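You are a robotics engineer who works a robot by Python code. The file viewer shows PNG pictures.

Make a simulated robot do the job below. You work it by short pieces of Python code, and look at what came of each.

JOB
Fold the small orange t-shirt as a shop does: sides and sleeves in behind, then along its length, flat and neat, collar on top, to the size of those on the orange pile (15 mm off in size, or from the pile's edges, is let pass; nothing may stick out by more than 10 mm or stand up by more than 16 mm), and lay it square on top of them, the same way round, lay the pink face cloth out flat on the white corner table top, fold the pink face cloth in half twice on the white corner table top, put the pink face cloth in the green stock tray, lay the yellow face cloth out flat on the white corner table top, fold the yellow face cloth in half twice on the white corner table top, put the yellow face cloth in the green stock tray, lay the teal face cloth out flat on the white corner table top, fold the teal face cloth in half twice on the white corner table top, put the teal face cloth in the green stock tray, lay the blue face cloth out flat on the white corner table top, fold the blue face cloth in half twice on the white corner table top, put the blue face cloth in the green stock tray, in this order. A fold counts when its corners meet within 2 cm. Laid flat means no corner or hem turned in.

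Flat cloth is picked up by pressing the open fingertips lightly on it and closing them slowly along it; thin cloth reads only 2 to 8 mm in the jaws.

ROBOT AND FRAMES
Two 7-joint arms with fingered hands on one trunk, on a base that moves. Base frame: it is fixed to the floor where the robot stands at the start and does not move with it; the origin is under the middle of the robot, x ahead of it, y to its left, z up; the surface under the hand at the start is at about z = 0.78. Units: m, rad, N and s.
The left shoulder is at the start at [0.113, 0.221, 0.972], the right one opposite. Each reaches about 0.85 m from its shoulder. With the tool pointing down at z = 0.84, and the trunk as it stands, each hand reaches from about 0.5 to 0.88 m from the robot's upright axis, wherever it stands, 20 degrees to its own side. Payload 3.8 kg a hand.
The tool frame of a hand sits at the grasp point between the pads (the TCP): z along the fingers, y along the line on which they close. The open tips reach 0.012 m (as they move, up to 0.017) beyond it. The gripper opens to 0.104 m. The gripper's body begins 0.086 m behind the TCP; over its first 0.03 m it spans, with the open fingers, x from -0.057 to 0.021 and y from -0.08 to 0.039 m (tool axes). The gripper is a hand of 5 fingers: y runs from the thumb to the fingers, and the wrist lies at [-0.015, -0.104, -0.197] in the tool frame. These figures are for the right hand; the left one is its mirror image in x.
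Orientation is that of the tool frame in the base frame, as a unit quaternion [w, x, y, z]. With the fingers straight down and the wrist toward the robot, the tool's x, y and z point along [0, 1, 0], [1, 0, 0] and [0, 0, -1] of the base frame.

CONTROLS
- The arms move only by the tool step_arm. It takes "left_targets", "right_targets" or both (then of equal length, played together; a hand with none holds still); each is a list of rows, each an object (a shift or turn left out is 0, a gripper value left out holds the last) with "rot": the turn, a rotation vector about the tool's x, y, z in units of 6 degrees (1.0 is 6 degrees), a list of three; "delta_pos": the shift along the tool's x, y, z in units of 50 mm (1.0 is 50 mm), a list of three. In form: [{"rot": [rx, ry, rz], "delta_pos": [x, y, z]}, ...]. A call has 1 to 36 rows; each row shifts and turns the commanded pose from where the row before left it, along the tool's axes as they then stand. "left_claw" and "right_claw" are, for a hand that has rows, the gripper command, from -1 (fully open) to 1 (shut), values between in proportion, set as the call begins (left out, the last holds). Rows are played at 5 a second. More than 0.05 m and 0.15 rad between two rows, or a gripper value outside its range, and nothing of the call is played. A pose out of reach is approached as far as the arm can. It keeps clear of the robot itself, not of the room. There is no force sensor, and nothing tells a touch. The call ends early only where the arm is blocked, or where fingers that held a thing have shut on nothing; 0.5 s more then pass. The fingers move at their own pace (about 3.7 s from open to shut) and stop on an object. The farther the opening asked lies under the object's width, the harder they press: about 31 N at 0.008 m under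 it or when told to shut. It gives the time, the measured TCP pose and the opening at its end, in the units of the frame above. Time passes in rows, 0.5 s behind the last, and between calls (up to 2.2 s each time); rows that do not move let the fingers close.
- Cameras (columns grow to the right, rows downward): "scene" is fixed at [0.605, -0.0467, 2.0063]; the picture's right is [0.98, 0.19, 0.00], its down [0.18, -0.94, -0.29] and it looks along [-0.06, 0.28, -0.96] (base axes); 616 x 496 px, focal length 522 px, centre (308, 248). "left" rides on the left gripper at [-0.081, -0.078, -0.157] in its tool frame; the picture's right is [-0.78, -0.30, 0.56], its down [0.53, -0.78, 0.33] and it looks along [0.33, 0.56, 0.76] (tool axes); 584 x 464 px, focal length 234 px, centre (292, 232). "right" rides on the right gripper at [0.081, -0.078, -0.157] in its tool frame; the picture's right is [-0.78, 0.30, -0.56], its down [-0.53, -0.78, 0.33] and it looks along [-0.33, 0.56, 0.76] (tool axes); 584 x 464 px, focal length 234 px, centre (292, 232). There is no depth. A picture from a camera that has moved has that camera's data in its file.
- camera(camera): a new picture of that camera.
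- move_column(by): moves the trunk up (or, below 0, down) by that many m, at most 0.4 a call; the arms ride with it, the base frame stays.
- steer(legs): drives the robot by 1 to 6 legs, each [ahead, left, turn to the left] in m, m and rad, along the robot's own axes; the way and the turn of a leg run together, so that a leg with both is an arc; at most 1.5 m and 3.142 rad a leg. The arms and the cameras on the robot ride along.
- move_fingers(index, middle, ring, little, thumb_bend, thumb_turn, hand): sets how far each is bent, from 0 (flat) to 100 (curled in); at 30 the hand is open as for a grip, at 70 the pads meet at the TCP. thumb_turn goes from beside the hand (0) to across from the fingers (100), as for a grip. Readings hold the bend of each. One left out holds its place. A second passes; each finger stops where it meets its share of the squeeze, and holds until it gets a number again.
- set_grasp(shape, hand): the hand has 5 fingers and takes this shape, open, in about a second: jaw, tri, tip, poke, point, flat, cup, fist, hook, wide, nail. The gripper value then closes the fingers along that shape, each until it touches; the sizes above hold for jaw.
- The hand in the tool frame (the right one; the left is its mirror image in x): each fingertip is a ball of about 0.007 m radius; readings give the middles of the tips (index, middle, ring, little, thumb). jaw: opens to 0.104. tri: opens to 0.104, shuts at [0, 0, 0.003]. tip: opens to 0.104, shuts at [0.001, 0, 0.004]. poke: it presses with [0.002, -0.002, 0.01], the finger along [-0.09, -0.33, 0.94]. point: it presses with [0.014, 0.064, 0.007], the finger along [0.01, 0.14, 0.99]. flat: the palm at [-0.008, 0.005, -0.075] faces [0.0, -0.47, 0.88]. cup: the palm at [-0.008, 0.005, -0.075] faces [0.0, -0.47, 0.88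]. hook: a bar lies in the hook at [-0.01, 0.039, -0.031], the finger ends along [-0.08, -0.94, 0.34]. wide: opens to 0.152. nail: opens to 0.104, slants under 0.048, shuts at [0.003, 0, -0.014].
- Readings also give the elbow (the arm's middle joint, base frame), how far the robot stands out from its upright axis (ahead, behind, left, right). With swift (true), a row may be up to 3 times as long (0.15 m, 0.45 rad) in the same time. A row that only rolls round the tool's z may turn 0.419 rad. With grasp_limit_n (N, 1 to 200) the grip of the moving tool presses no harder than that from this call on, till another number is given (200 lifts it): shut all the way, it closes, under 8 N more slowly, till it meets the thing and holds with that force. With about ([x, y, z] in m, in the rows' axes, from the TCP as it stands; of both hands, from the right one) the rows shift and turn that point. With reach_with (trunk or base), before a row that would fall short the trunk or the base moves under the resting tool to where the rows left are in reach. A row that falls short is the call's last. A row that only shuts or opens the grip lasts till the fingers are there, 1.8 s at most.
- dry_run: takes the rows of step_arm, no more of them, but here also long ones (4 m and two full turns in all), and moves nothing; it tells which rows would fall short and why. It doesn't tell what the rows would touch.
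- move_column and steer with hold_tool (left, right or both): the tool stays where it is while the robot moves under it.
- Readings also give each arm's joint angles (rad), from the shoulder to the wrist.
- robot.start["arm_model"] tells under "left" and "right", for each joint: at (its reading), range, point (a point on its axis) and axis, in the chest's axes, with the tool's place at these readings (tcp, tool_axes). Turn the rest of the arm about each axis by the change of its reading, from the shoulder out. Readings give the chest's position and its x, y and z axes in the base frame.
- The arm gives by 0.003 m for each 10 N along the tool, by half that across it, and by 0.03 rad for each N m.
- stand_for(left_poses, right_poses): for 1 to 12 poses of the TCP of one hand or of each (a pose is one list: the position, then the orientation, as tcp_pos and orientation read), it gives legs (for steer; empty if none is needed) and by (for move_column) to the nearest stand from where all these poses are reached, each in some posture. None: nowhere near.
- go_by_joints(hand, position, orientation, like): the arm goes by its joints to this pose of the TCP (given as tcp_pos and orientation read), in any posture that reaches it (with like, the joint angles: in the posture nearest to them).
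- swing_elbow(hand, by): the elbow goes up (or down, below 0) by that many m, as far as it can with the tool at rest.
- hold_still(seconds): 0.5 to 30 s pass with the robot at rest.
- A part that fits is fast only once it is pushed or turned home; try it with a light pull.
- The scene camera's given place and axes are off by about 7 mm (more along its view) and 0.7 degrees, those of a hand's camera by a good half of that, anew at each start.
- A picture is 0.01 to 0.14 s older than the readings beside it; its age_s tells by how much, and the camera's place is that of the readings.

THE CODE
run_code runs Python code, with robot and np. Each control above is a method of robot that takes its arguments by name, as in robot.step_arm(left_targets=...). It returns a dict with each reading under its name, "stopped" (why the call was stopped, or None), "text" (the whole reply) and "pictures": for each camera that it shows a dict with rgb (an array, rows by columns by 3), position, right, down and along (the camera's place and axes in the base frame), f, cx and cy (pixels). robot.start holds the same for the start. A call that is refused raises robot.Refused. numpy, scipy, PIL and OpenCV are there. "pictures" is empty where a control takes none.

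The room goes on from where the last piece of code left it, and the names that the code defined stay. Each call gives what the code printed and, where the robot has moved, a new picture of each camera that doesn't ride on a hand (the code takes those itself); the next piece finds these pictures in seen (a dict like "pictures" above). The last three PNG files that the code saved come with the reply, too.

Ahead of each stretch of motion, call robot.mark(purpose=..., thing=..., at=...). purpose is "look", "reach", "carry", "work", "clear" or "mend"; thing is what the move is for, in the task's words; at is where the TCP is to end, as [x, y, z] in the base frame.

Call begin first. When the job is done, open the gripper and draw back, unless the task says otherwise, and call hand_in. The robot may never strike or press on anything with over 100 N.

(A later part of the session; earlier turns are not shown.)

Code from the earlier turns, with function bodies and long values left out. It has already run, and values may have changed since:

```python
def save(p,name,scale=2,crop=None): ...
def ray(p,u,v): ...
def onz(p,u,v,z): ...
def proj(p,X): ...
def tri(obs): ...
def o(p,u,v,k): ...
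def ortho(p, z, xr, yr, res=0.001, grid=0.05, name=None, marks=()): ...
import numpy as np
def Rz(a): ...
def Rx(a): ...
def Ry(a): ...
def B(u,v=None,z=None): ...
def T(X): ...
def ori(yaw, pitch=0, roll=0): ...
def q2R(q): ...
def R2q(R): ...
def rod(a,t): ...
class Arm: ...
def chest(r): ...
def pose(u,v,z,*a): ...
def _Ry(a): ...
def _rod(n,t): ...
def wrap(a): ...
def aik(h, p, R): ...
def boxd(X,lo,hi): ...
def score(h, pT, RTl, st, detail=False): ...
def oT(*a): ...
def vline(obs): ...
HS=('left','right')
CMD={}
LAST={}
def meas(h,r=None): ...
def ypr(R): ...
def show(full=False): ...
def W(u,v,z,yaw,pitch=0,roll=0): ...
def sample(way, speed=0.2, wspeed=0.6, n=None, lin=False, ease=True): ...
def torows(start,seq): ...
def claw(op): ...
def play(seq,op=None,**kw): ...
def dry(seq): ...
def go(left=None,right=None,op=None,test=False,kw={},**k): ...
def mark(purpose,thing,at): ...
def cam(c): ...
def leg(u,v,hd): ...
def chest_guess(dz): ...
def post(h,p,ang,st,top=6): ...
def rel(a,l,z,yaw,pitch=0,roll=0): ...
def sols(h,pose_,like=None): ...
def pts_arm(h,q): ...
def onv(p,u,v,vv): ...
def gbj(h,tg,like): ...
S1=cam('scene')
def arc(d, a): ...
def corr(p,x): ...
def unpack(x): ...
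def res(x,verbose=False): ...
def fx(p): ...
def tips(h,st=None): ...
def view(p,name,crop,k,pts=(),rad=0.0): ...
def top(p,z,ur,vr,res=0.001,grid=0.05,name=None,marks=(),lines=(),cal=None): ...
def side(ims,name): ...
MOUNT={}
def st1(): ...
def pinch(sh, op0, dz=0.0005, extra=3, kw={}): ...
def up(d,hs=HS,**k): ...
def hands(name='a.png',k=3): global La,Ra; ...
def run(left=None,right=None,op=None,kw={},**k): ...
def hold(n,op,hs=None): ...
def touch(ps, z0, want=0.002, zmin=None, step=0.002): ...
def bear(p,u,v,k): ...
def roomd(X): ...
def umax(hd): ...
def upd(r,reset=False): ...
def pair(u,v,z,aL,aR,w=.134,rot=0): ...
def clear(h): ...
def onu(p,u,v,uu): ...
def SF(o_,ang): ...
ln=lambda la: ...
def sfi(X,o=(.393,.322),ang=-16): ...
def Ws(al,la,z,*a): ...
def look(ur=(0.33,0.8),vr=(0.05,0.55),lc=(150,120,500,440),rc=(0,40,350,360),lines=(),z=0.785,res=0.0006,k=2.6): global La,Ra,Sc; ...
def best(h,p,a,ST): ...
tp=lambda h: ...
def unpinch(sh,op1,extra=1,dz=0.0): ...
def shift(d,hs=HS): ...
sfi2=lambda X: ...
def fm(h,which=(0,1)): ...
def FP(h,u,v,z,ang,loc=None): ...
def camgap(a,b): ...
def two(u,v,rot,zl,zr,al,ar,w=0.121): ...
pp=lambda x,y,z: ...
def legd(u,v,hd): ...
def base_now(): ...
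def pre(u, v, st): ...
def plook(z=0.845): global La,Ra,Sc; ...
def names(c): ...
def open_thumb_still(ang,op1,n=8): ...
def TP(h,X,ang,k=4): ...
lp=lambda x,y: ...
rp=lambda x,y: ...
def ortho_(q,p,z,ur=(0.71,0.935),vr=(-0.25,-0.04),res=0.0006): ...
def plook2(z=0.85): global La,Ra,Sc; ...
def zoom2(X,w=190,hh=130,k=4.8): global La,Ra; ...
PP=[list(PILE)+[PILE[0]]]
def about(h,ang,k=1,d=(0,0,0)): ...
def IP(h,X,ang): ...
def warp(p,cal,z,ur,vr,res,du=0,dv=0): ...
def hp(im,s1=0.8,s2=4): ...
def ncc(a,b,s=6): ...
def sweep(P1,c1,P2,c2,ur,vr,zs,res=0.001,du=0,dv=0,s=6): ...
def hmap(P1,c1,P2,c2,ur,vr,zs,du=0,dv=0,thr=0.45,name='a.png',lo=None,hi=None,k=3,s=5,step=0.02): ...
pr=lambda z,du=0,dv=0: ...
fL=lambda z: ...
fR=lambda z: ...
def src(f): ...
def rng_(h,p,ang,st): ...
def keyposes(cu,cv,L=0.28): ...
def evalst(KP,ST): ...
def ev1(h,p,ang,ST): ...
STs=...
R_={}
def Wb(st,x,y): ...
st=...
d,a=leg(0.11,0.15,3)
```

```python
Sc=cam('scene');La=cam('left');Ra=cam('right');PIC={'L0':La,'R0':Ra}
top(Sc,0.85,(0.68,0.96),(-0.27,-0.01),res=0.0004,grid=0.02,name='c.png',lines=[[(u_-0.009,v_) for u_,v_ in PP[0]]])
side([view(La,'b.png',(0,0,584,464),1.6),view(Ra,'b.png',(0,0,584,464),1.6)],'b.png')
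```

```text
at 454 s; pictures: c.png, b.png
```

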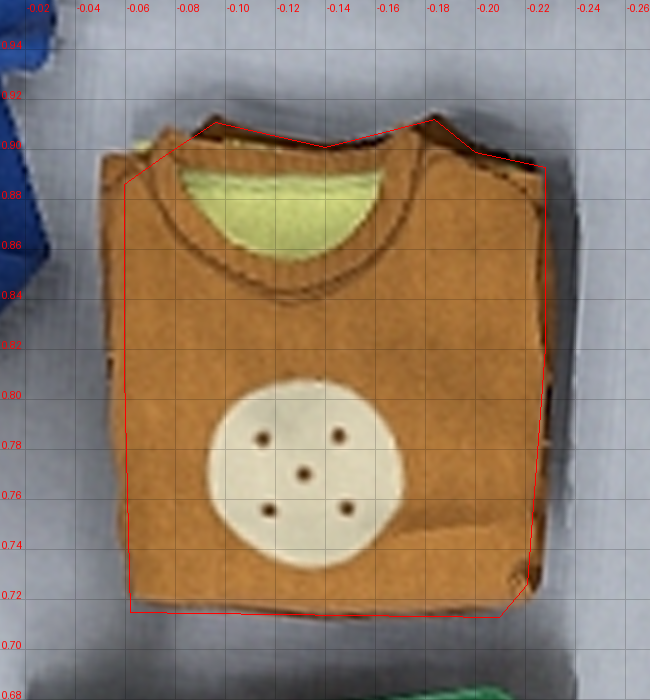

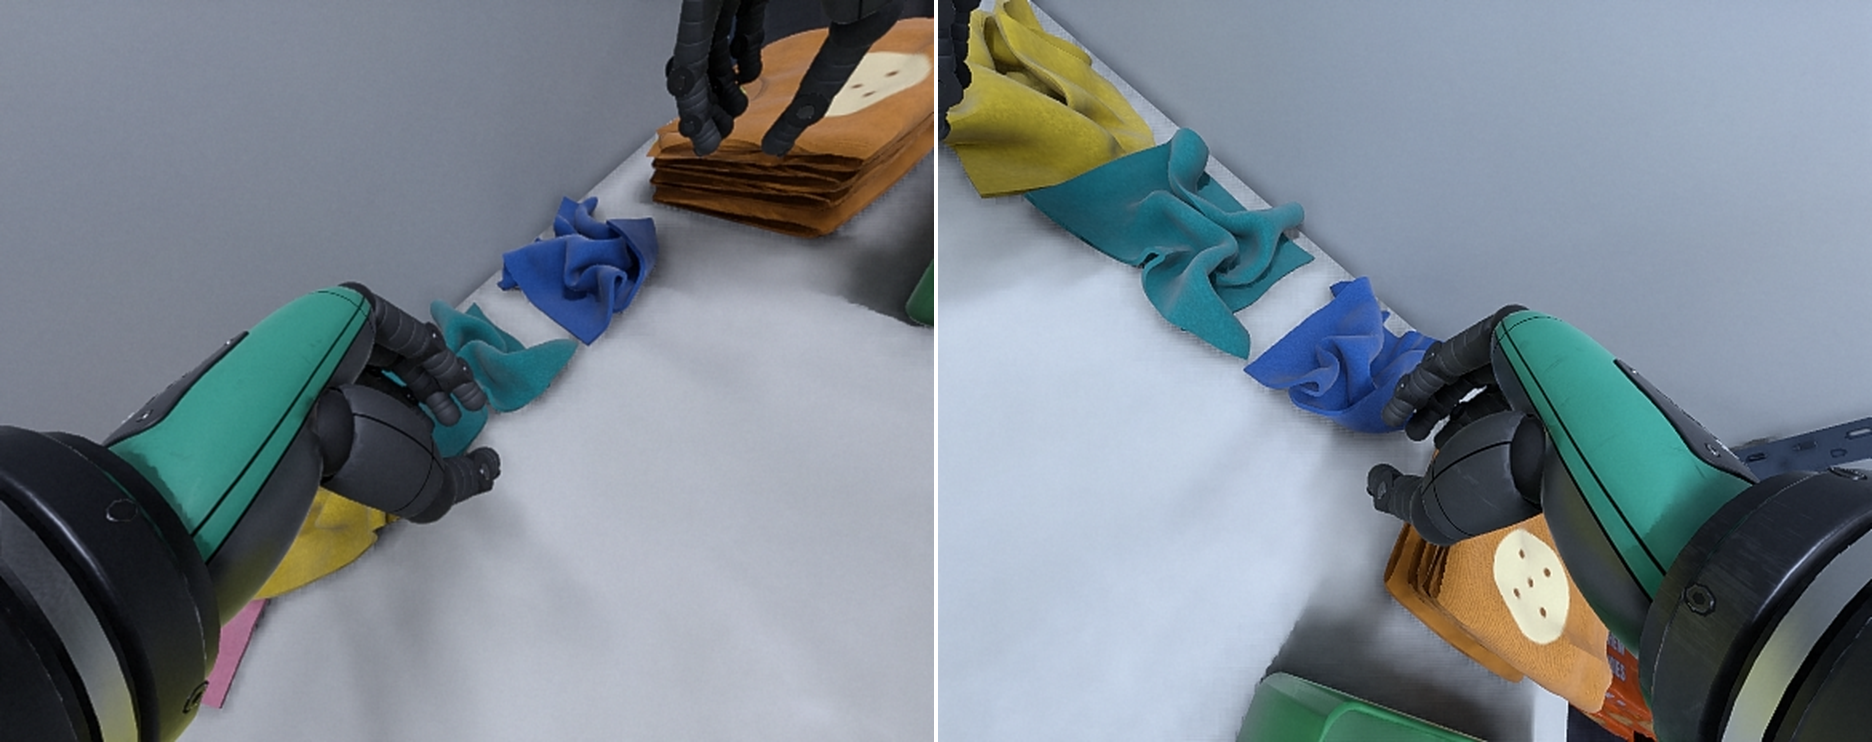

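```python
mark('mend','small orange t-shirt',W(0.857,-0.05,0.848,-6,4,0))
upd(robot.set_grasp(shape='tip',hand='right'))
print(np.round(LAST['right_fingertips'],4),LAST['right_opening'])
aT=(-6,4,0)
run(right=[W(0.82,-0.01,0.92,-6,5,1),W(0.855,-0.035,0.885,*aT)],op={'right':0.036},speed=0.06)
print(np.round(T(tips('right')),4),LAST['right_opening']);clear('right')
La=cam('left');Ra=cam('right')
side([view(La,'b.png',(330,0,584,200),3.6),top(Ra,0.845,(0.70,0.94),(-0.26,0.02),res=0.00035,grid=0.02,cal=MOUNT['right'])],'b.png')
```

```text
[[ 0.0012  0.0557  0.0032]
 [-0.0091 -0.0029 -0.0454]
 [-0.0255 -0.0067 -0.0536]
 [-0.0365 -0.0094 -0.0579]
 [ 0.0004 -0.0557  0.0032]] 0.096
[[ 0.8806 -0.0369  0.8838]
 [ 0.8468 -0.0423  0.9325]
 [ 0.8424 -0.0582  0.9396]
 [ 0.8391 -0.0696  0.9469]
 [ 0.8297 -0.0321  0.8818]] 0.0358
right clearance 0.086 at [ 0.42 -0.11  1.03] wrist [ 0.735 -0.037  1.075]
at 458 s; pictures: scene, b.png
```

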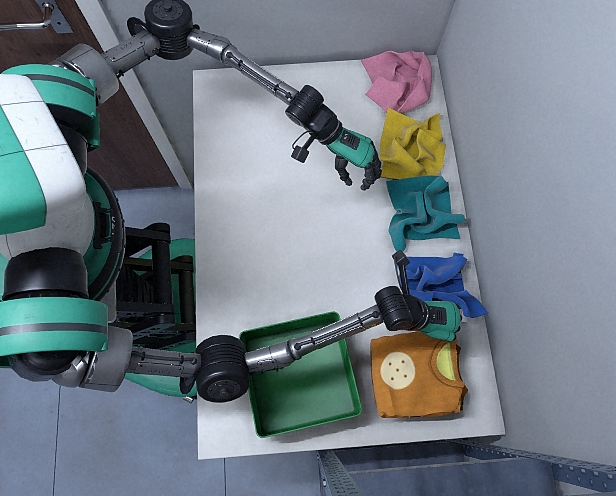

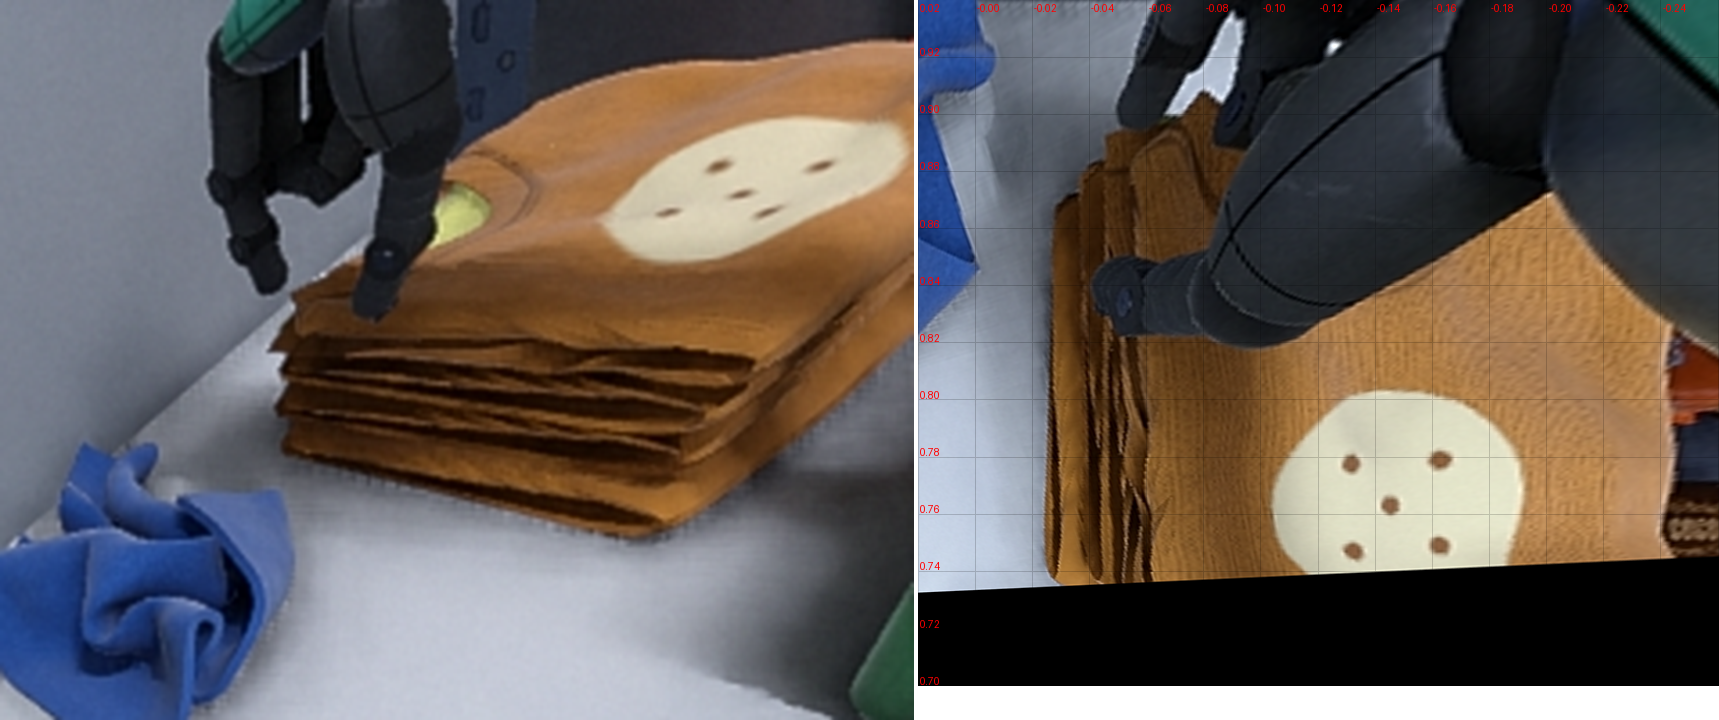

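```python
aT=(0,3,0)
run(right=[W(0.859,-0.036,0.86,*aT),W(0.859,-0.037,0.842,*aT),W(0.859,-0.046,0.842,*aT),W(0.859,-0.0545,0.844,*aT)],speed=0.035)
print(np.round(T(tips('right'))[[0,4]],4));st1()
La=cam('left');Ra=cam('right')
side([view(La,'b.png',(330,0,584,200),3.6),top(Ra,0.845,(0.70,0.94),(-0.26,0.02),res=0.00035,grid=0.02,cal=MOUNT['right'])],'b.png')
```

```text
[[ 0.8846 -0.0535  0.842 ]
 [ 0.8338 -0.0524  0.84  ]]
l cz 0.9294 err [-0.3  0.6  0.3] op 0.0206 tipz [0.93   0.9266 0.9235] b [63.0, 63.0, 63.0, 63.0, 62.0, 100.0] | r cz 0.8440 err [0.4 1.  0.4] op 0.0357 tipz [0.842  0.8914 0.84  ] b [56.0, 93.0, 95.0, 96.0, 55.0, 100.0]
at 461 s; pictures: scene, b.png
```

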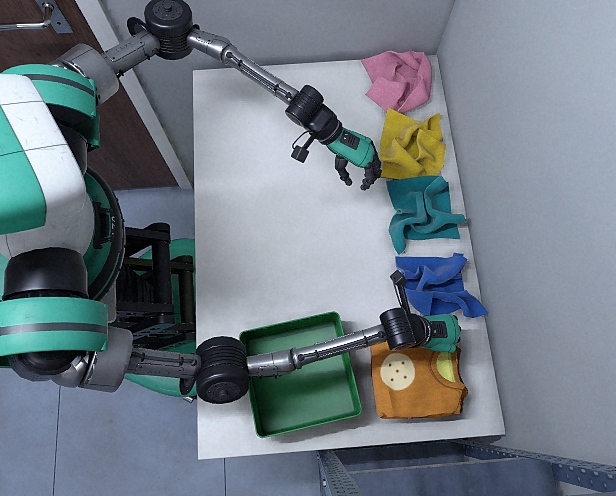

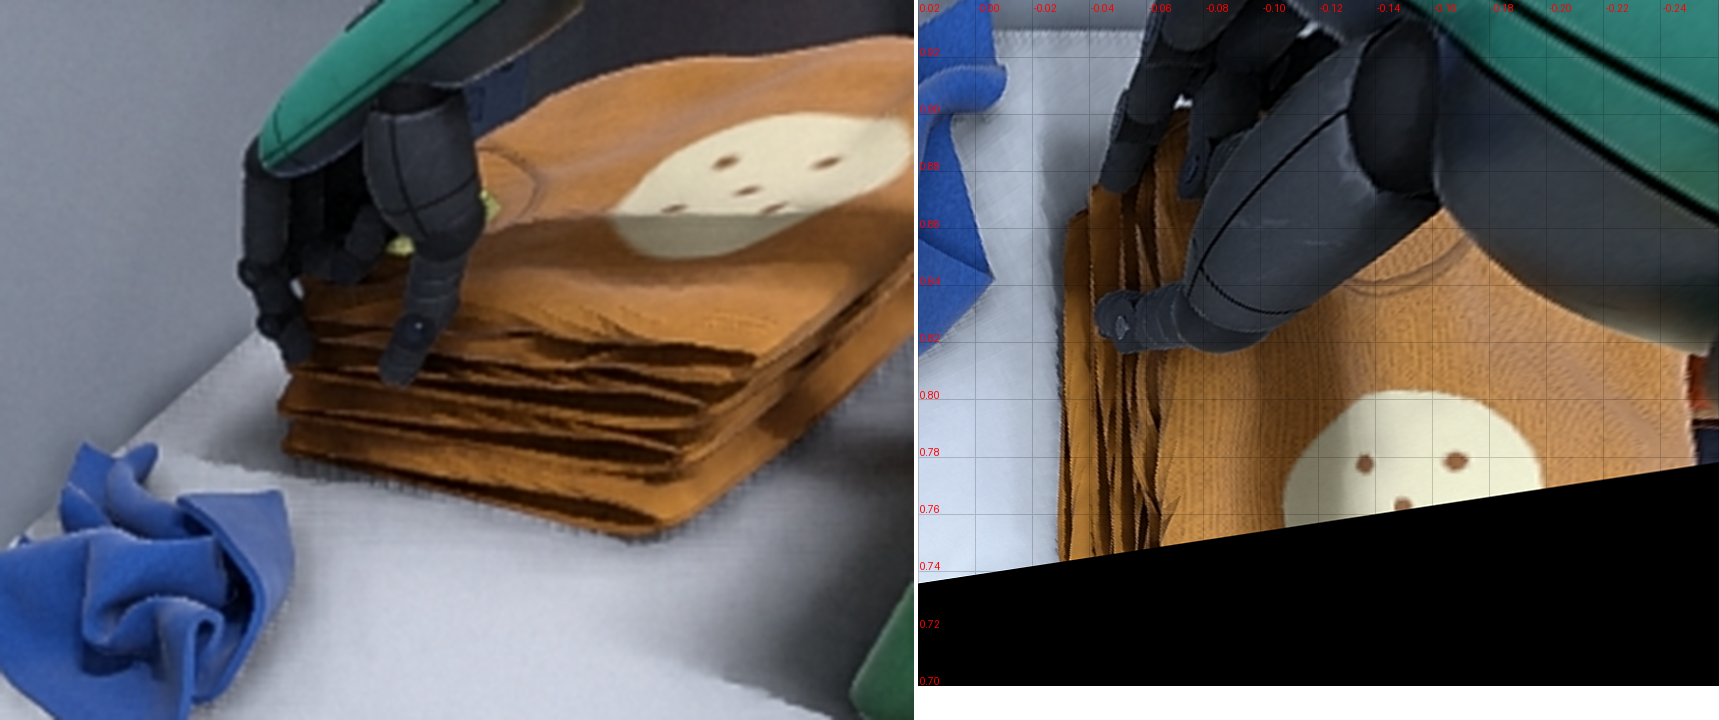

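```python
mark('clear','small orange t-shirt',W(0.70,0.03,0.95,0,5,0))
run(right=[W(0.859,-0.038,0.848,*aT),W(0.84,-0.02,0.90,*aT),W(0.74,0.04,0.95,0,5,0)],speed=0.12)
Sc=cam('scene');La=cam('left');Ra=cam('right')
PP2=[[(u_-0.009,v_) for u_,v_ in PP[0]]]
side([top(Sc,0.845,(0.68,0.96),(-0.27,-0.01),res=0.0004,grid=0.02,lines=PP2),top(S1,0.835,(0.68,0.96),(-0.27,-0.01),res=0.0004,grid=0.02,lines=PP)],'c.png')
view(La,'b.png',(380,0,584,170),4.5)
```

```text
at 463 s; pictures: scene, c.png, b.png
```

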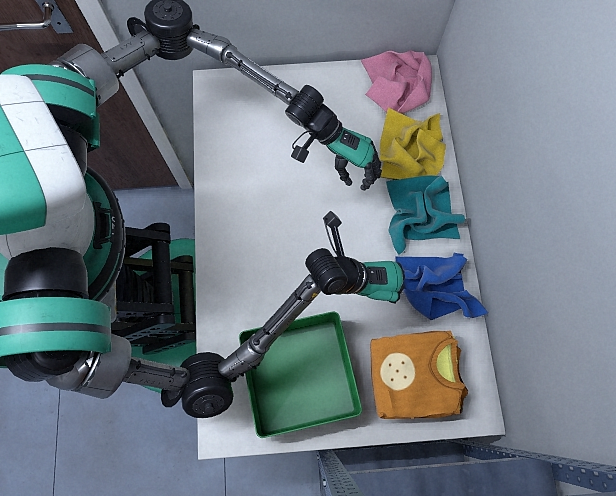

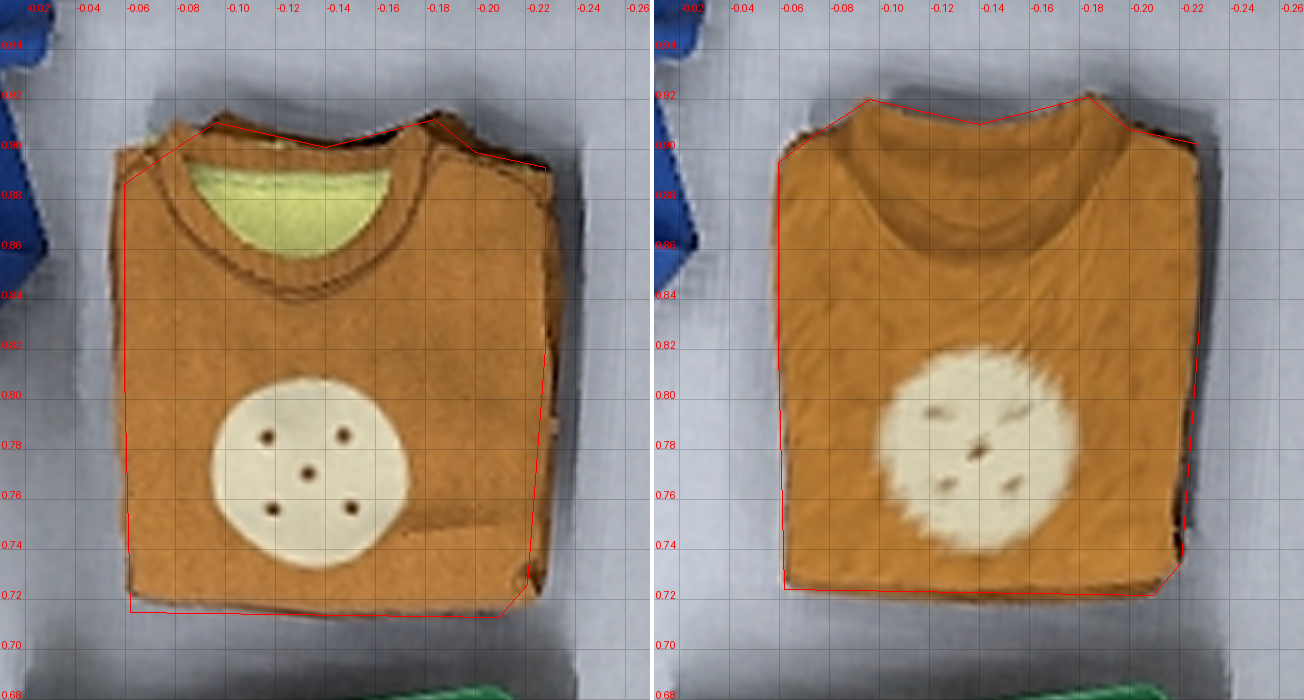

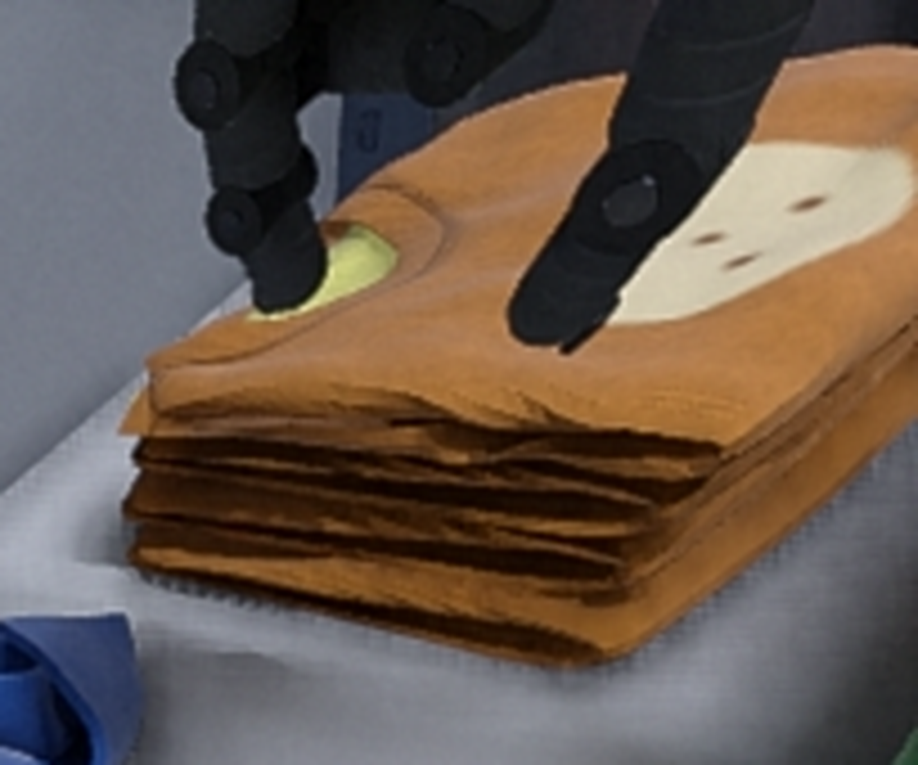

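```python
upd(robot.set_grasp(shape='jaw',hand='right'))
mark('reach','pink face cloth',W(0.80,0.597,0.80,12,8))
def elb(): print(' '.join(f"{h[0]} elbow {T(np.array(LAST[h+'_elbow'])).round(3)}" for h in HS))
run(left=[W(0.76,0.45,0.92,0,10,-3),W(0.785,0.592,0.86,12,9,0)],right=[W(0.68,0.02,0.96,5,5,0),W(0.60,0.0,0.97,10,5,0)],op={'left':0.03,'right':0.03},speed=0.13)
elb();clear('left');st1()
Sc=cam('scene');La=cam('left')
side([view(La,'b.png',(150,60,520,400),2.4),top(La,0.785,(0.74,1.0),(0.46,0.74),res=0.00032,grid=0.02,cal=MOUNT['left'])],'b.png')
```

```text
l elbow [0.327 0.59  1.102] r elbow [ 0.299 -0.21   0.947]
left clearance 0.072 at [0.33 0.59 1.1 ] wrist [0.65  0.581 1.038]
l cz 0.8600 err [-0.2  0.  -0.7] op 0.0303 tipz [0.8592 0.8587 0.8528] b [59.0, 59.0, 58.0, 59.0, 58.0, 100.0] | r cz 0.9700 err [-0.7  0.1 -0.6] op 0.0293 tipz [0.9671 0.9669 0.9647] b [58.0, 59.0, 58.0, 58.0, 58.0, 100.0]
at 468 s; pictures: scene, b.png
```

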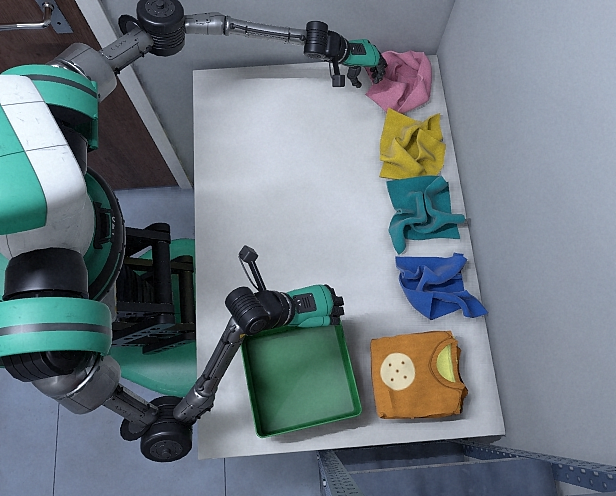

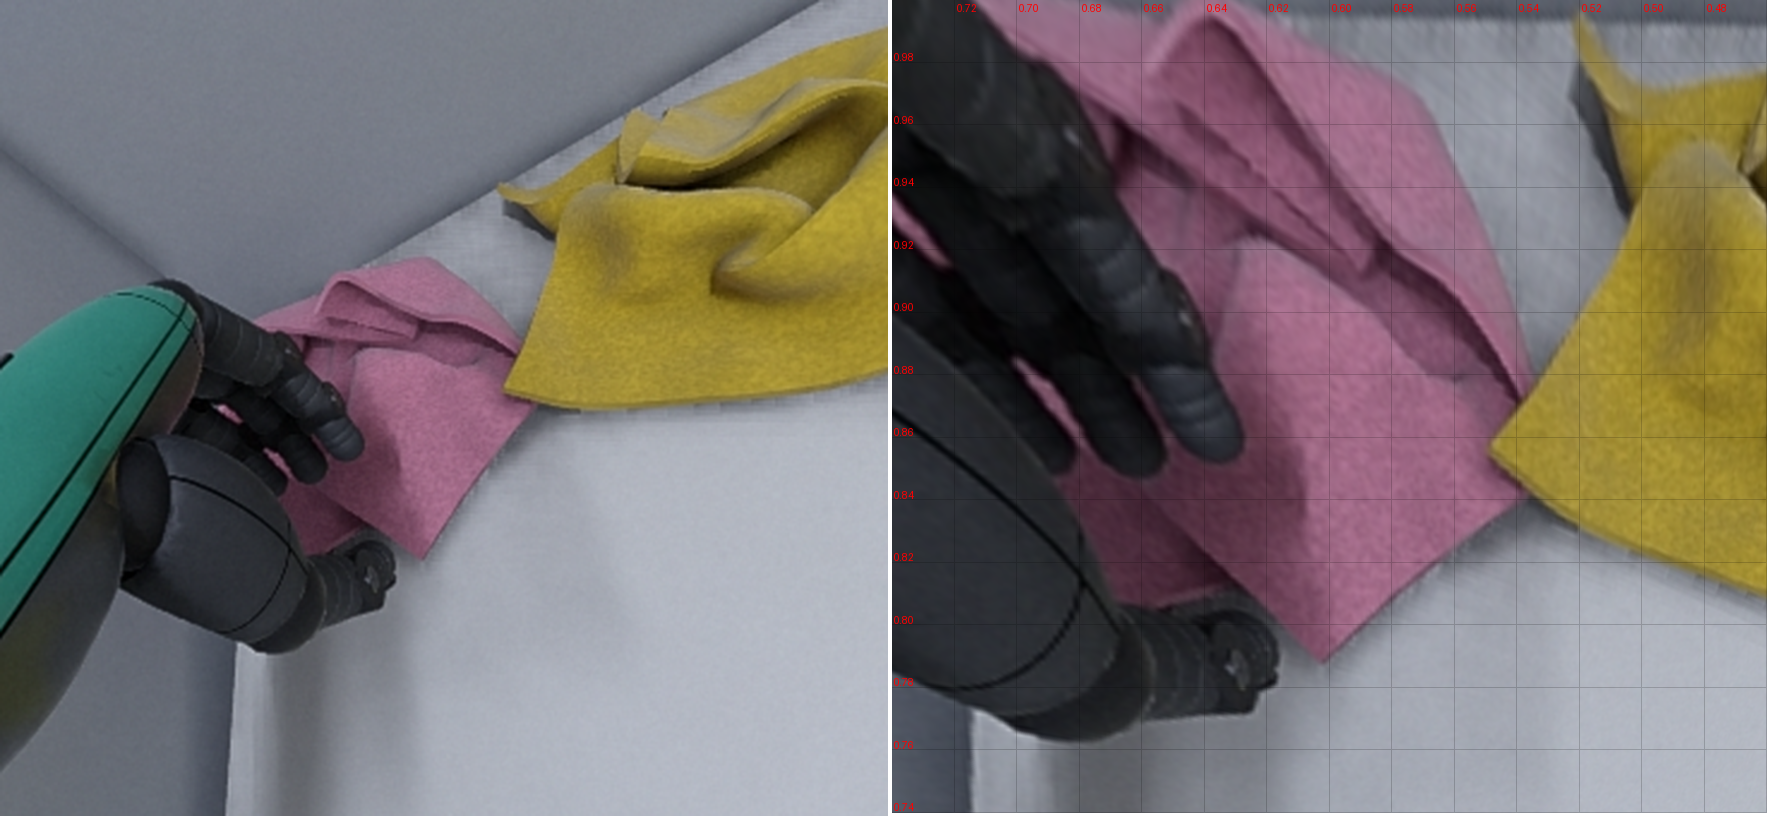

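```python
aP=(7,5,0)
run(left=[W(0.797,0.596,0.815,*aP),W(0.798,0.596,0.797,*aP)],op={'left':0.024},speed=0.08)
e0=meas('left')[0][2]-0.797;print('free err',e0)
touch({'left':(0.798,0.596,*aP)},0.7905,want=0.002+e0,zmin=0.785)
st1();print(tp('left'))
La=cam('left');a1=view(La,'b.png',(230,190,390,330),5.5)
pinch({'left':0},0.024,dz=0.0005,kw=dict(grasp_limit_n=15))
st1();print(tp('left'))
La=cam('left');side([a1,view(La,'b.png',(230,190,390,330),5.5)],'b.png')
```

```text
free err -0.0006000000000000449
{'left': (0.7905, np.float64(0.7))}
{'left': (0.789, np.float64(2.1))}
l cz 0.7890 err [-0.4  0.1  2.1] op 0.0238 tipz [0.7876 0.7891 0.7874] b [61.0, 61.0, 61.0, 61.0, 60.0, 100.0] | r cz 0.9700 err [-0.8 -0.1  0.4] op 0.0293 tipz [0.9681 0.9679 0.9657] b [58.0, 59.0, 58.0, 58.0, 58.0, 100.0]
[array([0.81648514, 0.59273462]), array([0.81458777, 0.6092283 ]), array([0.81360416, 0.62553641]), array([0.777242  , 0.59347813])]
l cz 0.7895 err [-0.6 -0.2  2. ] op 0.0 tipz [0.7874 0.7888 0.7896] b [70.0, 72.0, 72.0, 72.0, 70.0, 100.0] | r cz 0.9700 err [-0.7 -0.1  0.5] op 0.0293 tipz [0.9682 0.968  0.9658] b [58.0, 59.0, 58.0, 58.0, 58.0, 100.0]
[array([0.80253602, 0.59014806]), array([0.79502082, 0.60574779]), array([0.79293296, 0.62312454]), array([0.79584924, 0.59597658])]
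at 474 s; pictures: scene, b.png
```

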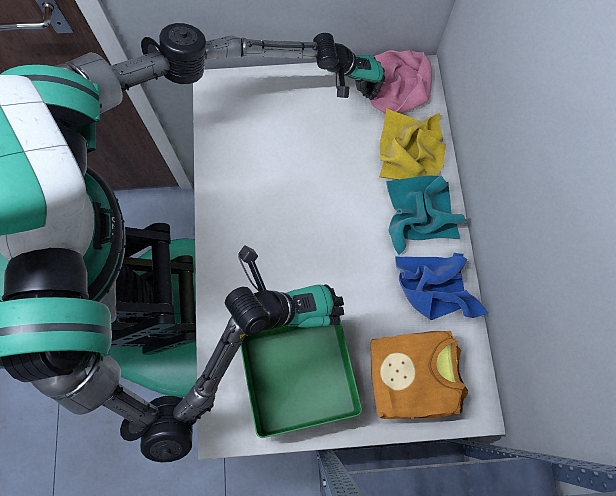

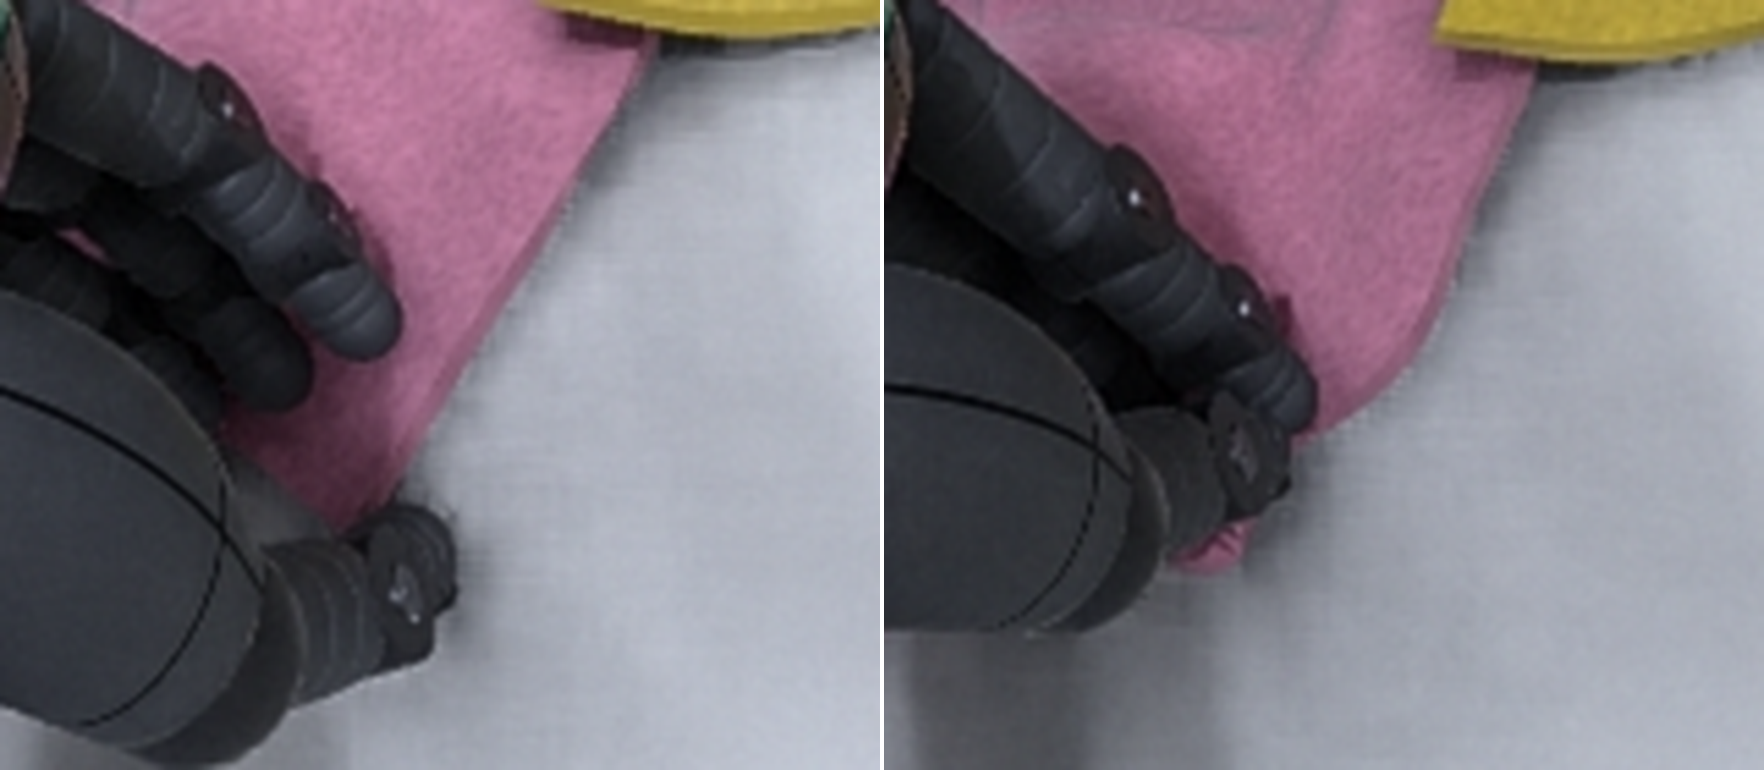

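```python
mark('carry','pink face cloth',W(0.56,0.17,0.80,0,5))
run(left=[W(0.797,0.596,0.80,*aP),W(0.785,0.594,0.822,*aP)],speed=0.08)
st1();La=cam('left');view(La,'b.png',(200,170,420,360),4.5)
```

```text
l cz 0.8220 err [-0.7  0.5 -0.5] op 0.0 tipz [0.8166 0.8183 0.8192] b [69.0, 72.0, 72.0, 72.0, 70.0, 100.0] | r cz 0.9700 err [-0.5  0.3  0.2] op 0.0293 tipz [0.9679 0.9676 0.9655] b [58.0, 59.0, 58.0, 58.0, 58.0, 100.0]
at 475 s; pictures: scene, b.png
```

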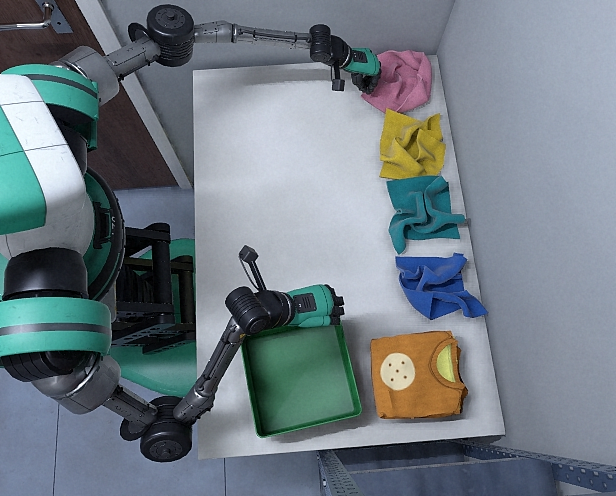

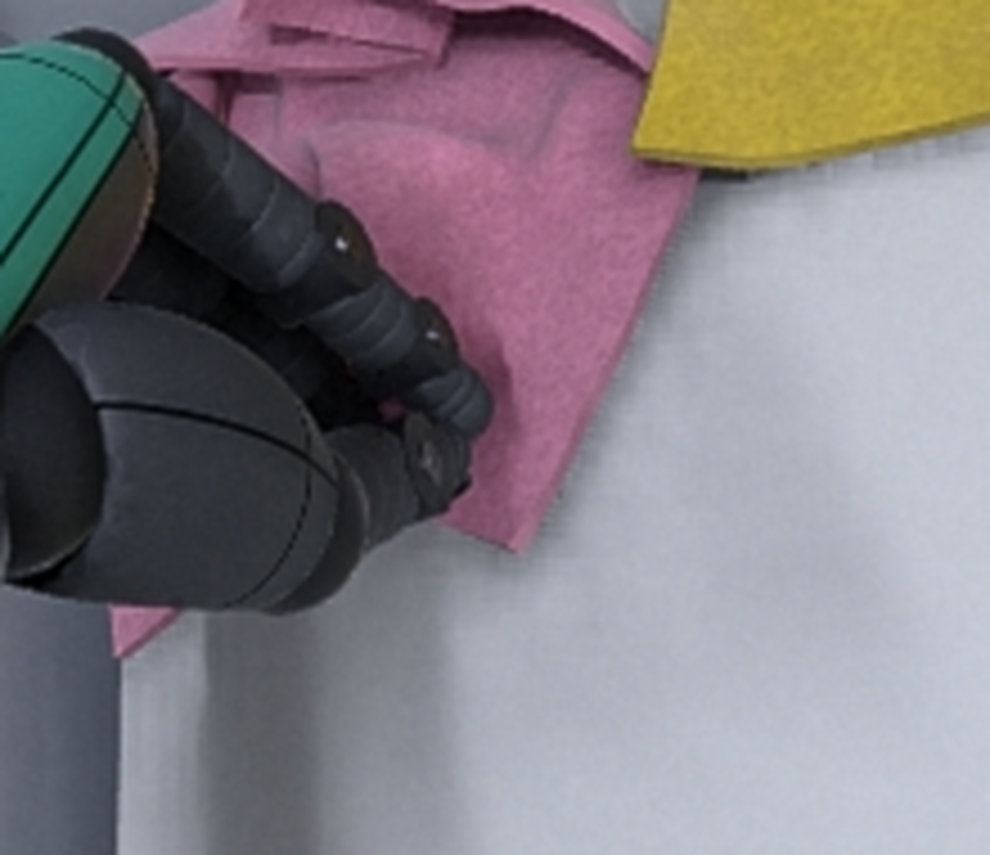

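```python
Sc=cam('scene')
print(onz(corr(La,MOUNT['left']),200+518/4.5,170+552/4.5,0.783))
side([top(La,0.783,(0.74,0.90),(0.50,0.74),res=0.0003,grid=0.02,cal=MOUNT['left']),top(Sc,0.783,(0.74,0.90),(0.50,0.74),res=0.0003,grid=0.02)],'b.png');elb()
```

```text
[0.58623944 0.78382964 0.783     ]
l elbow [0.343 0.571 1.091] r elbow [ 0.299 -0.21   0.948]
at 476 s; pictures: b.png
```

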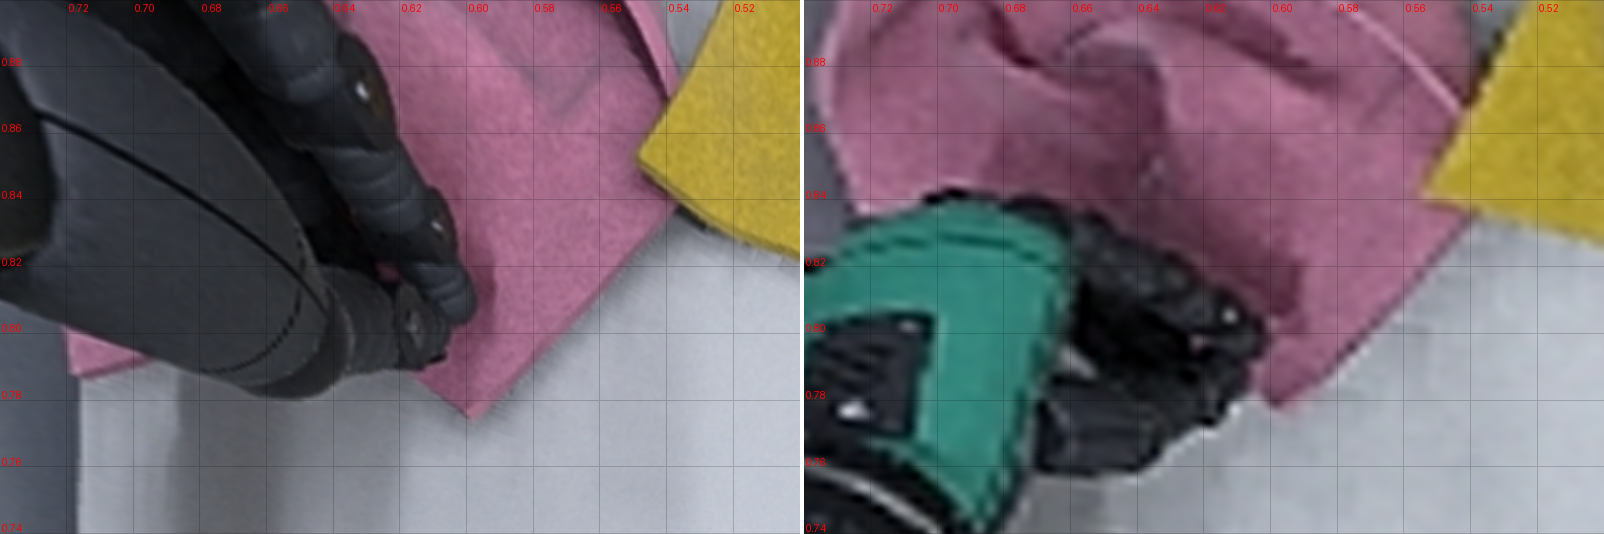

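```python
mark('mend','pink face cloth',W(0.81,0.595,0.79,*aP))
aP=(2,6,0)
run(left=[W(0.80,0.595,0.818,*aP),W(0.810,0.595,0.80,*aP)],op={'left':0.036},speed=0.025)
print(LAST['left_opening'])
touch({'left':(0.810,0.595,*aP)},0.7905,want=0.002,zmin=0.785)
st1();print(tp('left'))
La=cam('left');a1=view(La,'b.png',(230,190,390,330),5.5)
pinch({'left':0},0.036,dz=0.0005,kw=dict(grasp_limit_n=15))
st1();print(tp('left'))
La=cam('left');side([a1,view(La,'b.png',(230,190,390,330),5.5)],'b.png')
```

```text
0.037
{'left': (0.7905, np.float64(3.4))}
l cz 0.7905 err [-0.3 -0.3  3.4] op 0.0362 tipz [0.7924 0.7926 0.7879] b [56.0, 57.0, 56.0, 56.0, 56.0, 100.0] | r cz 0.9700 err [-1.2 -0.1  0.5] op 0.0293 tipz [0.9682 0.968  0.9658] b [58.0, 59.0, 58.0, 58.0, 58.0, 100.0]
[array([0.83539856, 0.58978262]), array([0.83470353, 0.60857161]), array([0.83514593, 0.62263293]), array([0.78396472, 0.5941704 ])]
l cz 0.7910 err [-0.1 -0.8  3.5] op 0.0 tipz [0.7909 0.7912 0.7894] b [67.0, 70.0, 71.0, 72.0, 70.0, 100.0] | r cz 0.9700 err [-0.9 -0.4  0.5] op 0.0293 tipz [0.9682 0.968  0.9658] b [58.0, 59.0, 58.0, 58.0, 58.0, 100.0]
[array([0.81680781, 0.5881032 ]), array([0.81722328, 0.60543255]), array([0.80817845, 0.62111605]), array([0.80302671, 0.59477979])]
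at 483 s; pictures: scene, b.png
```

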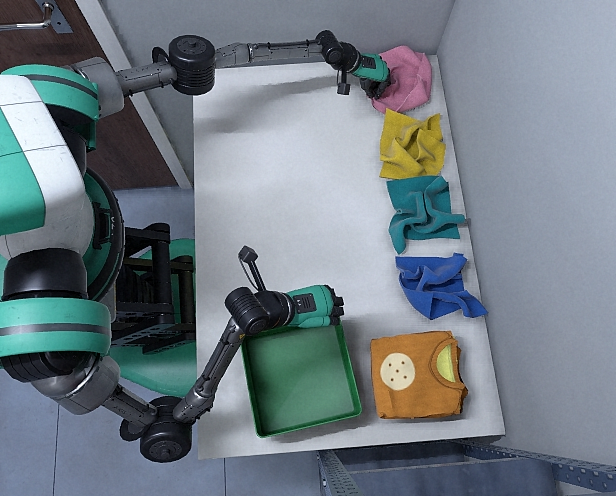

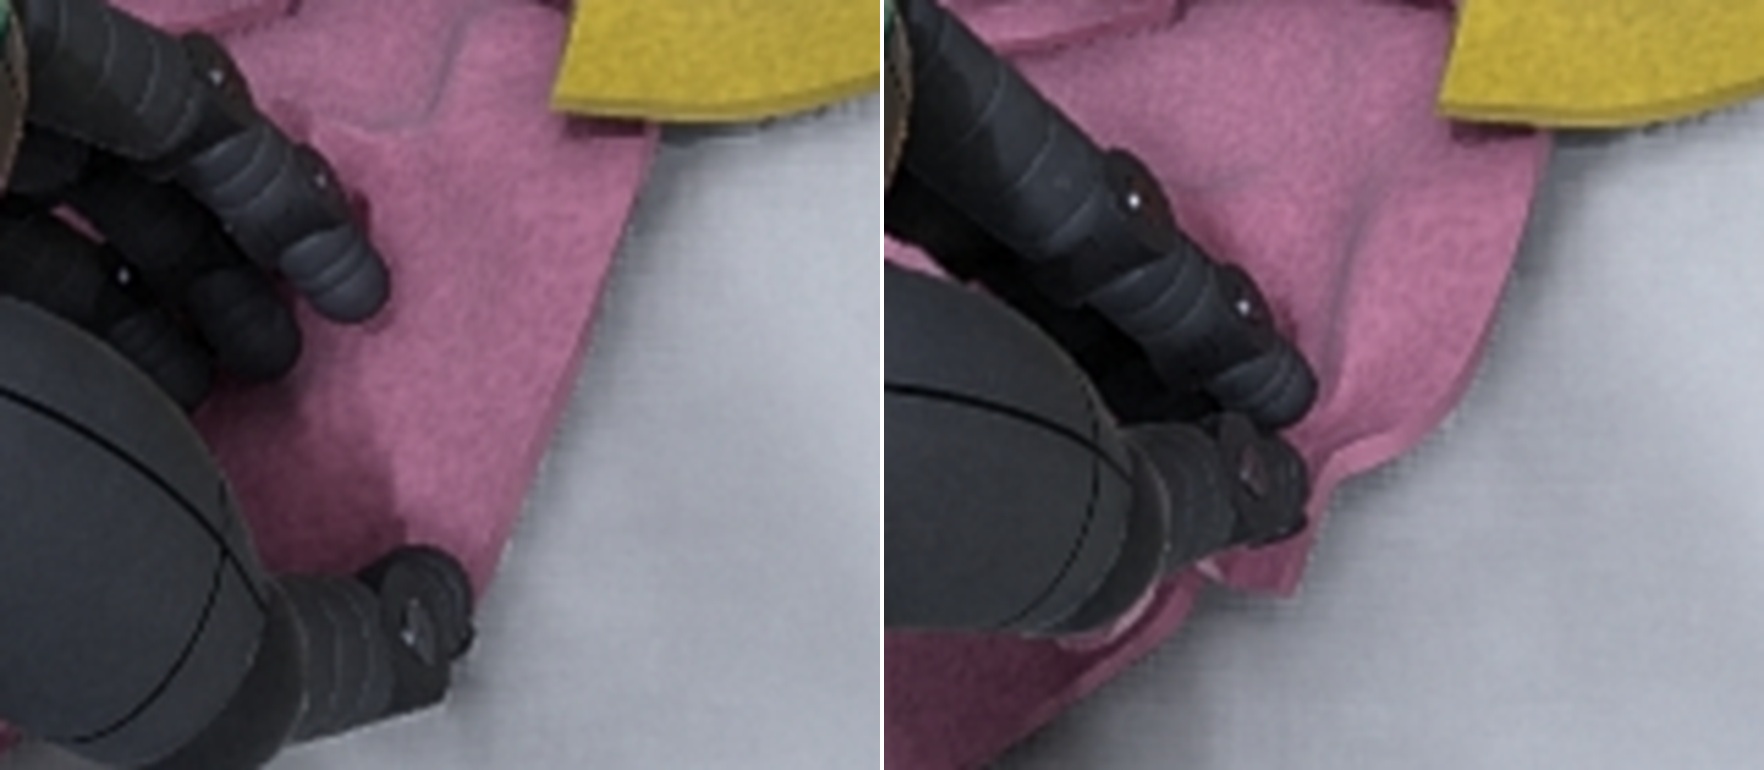

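```python
mark('carry','pink face cloth',W(0.56,0.17,0.80,0,5))
run(left=[W(0.808,0.595,0.802,*aP),W(0.795,0.593,0.825,*aP)],speed=0.08)
st1();La=cam('left');view(La,'b.png',(200,170,420,380),4.5)
```

```text
l cz 0.8250 err [-0.9  0.8  0.1] op 0.0 tipz [0.8215 0.8218 0.82  ] b [67.0, 70.0, 72.0, 72.0, 70.0, 100.0] | r cz 0.9700 err [-0.2  0.3  0. ] op 0.0293 tipz [0.9677 0.9674 0.9653] b [58.0, 59.0, 58.0, 58.0, 58.0, 100.0]
at 484 s; pictures: scene, b.png
```

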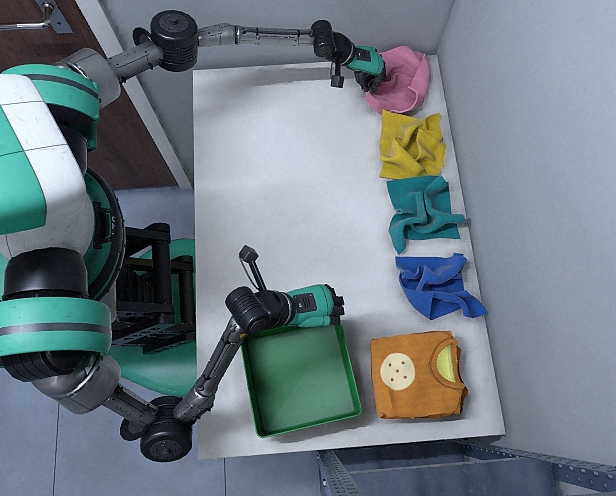

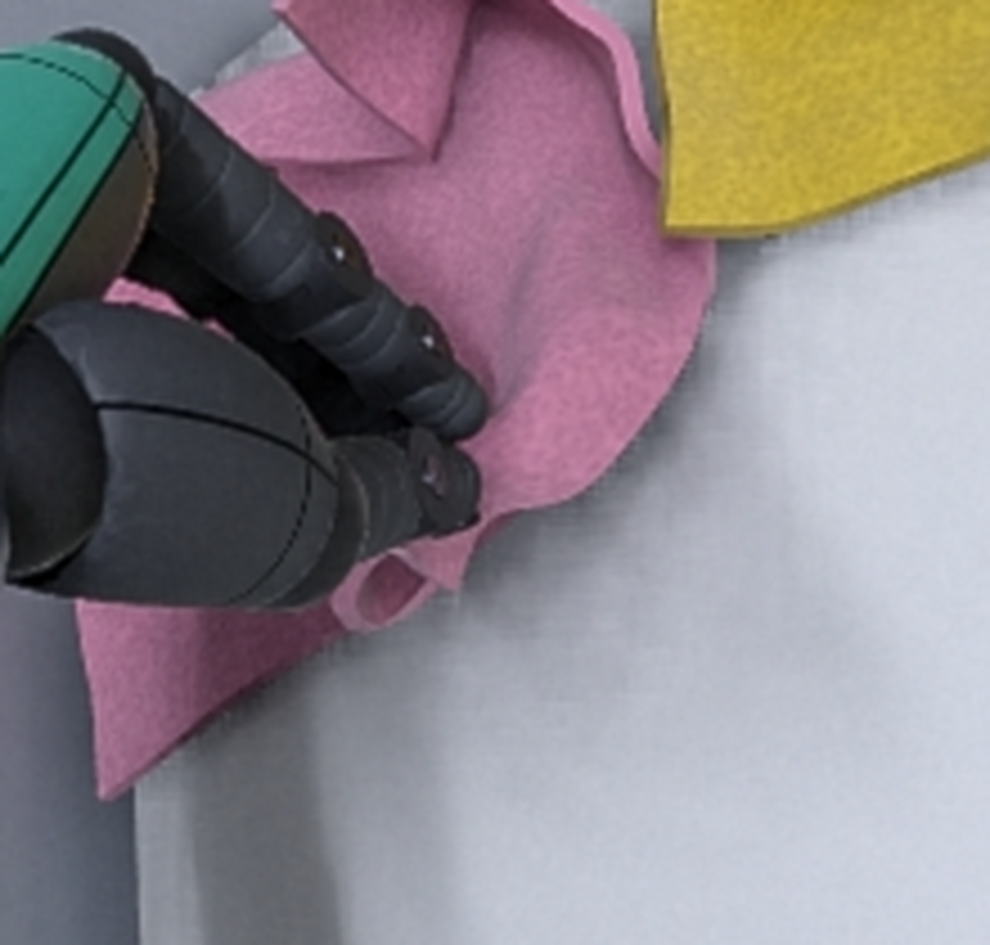

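```python
run(left=[W(0.68,0.565,0.83,15,8,0),W(0.60,0.47,0.83,15,8,0),W(0.585,0.33,0.825,3,6,0),W(0.59,0.20,0.815,-10,5,0)],speed=0.18)
elb();st1()
Sc=cam('scene');La=cam('left');Ra=cam('right')
top(Sc,0.783,(0.40,0.90),(0.05,0.72),res=0.0007,name='a.png')
side([view(La,'b.png',(100,100,480,464),2.4),view(Ra,'b.png',(0,40,380,404),2.4)],'b.png')
```

```text
l elbow [0.348 0.539 1.042] r elbow [ 0.3   -0.211  0.947]
l cz 0.8150 err [-0.9 -0.5  1.5] op 0.0 tipz [0.8128 0.813  0.8116] b [67.0, 70.0, 72.0, 72.0, 70.0, 100.0] | r cz 0.9700 err [-0.3  0.1  0. ] op 0.0293 tipz [0.9677 0.9675 0.9653] b [58.0, 59.0, 58.0, 58.0, 58.0, 100.0]
at 488 s; pictures: scene, a.png, b.png
```

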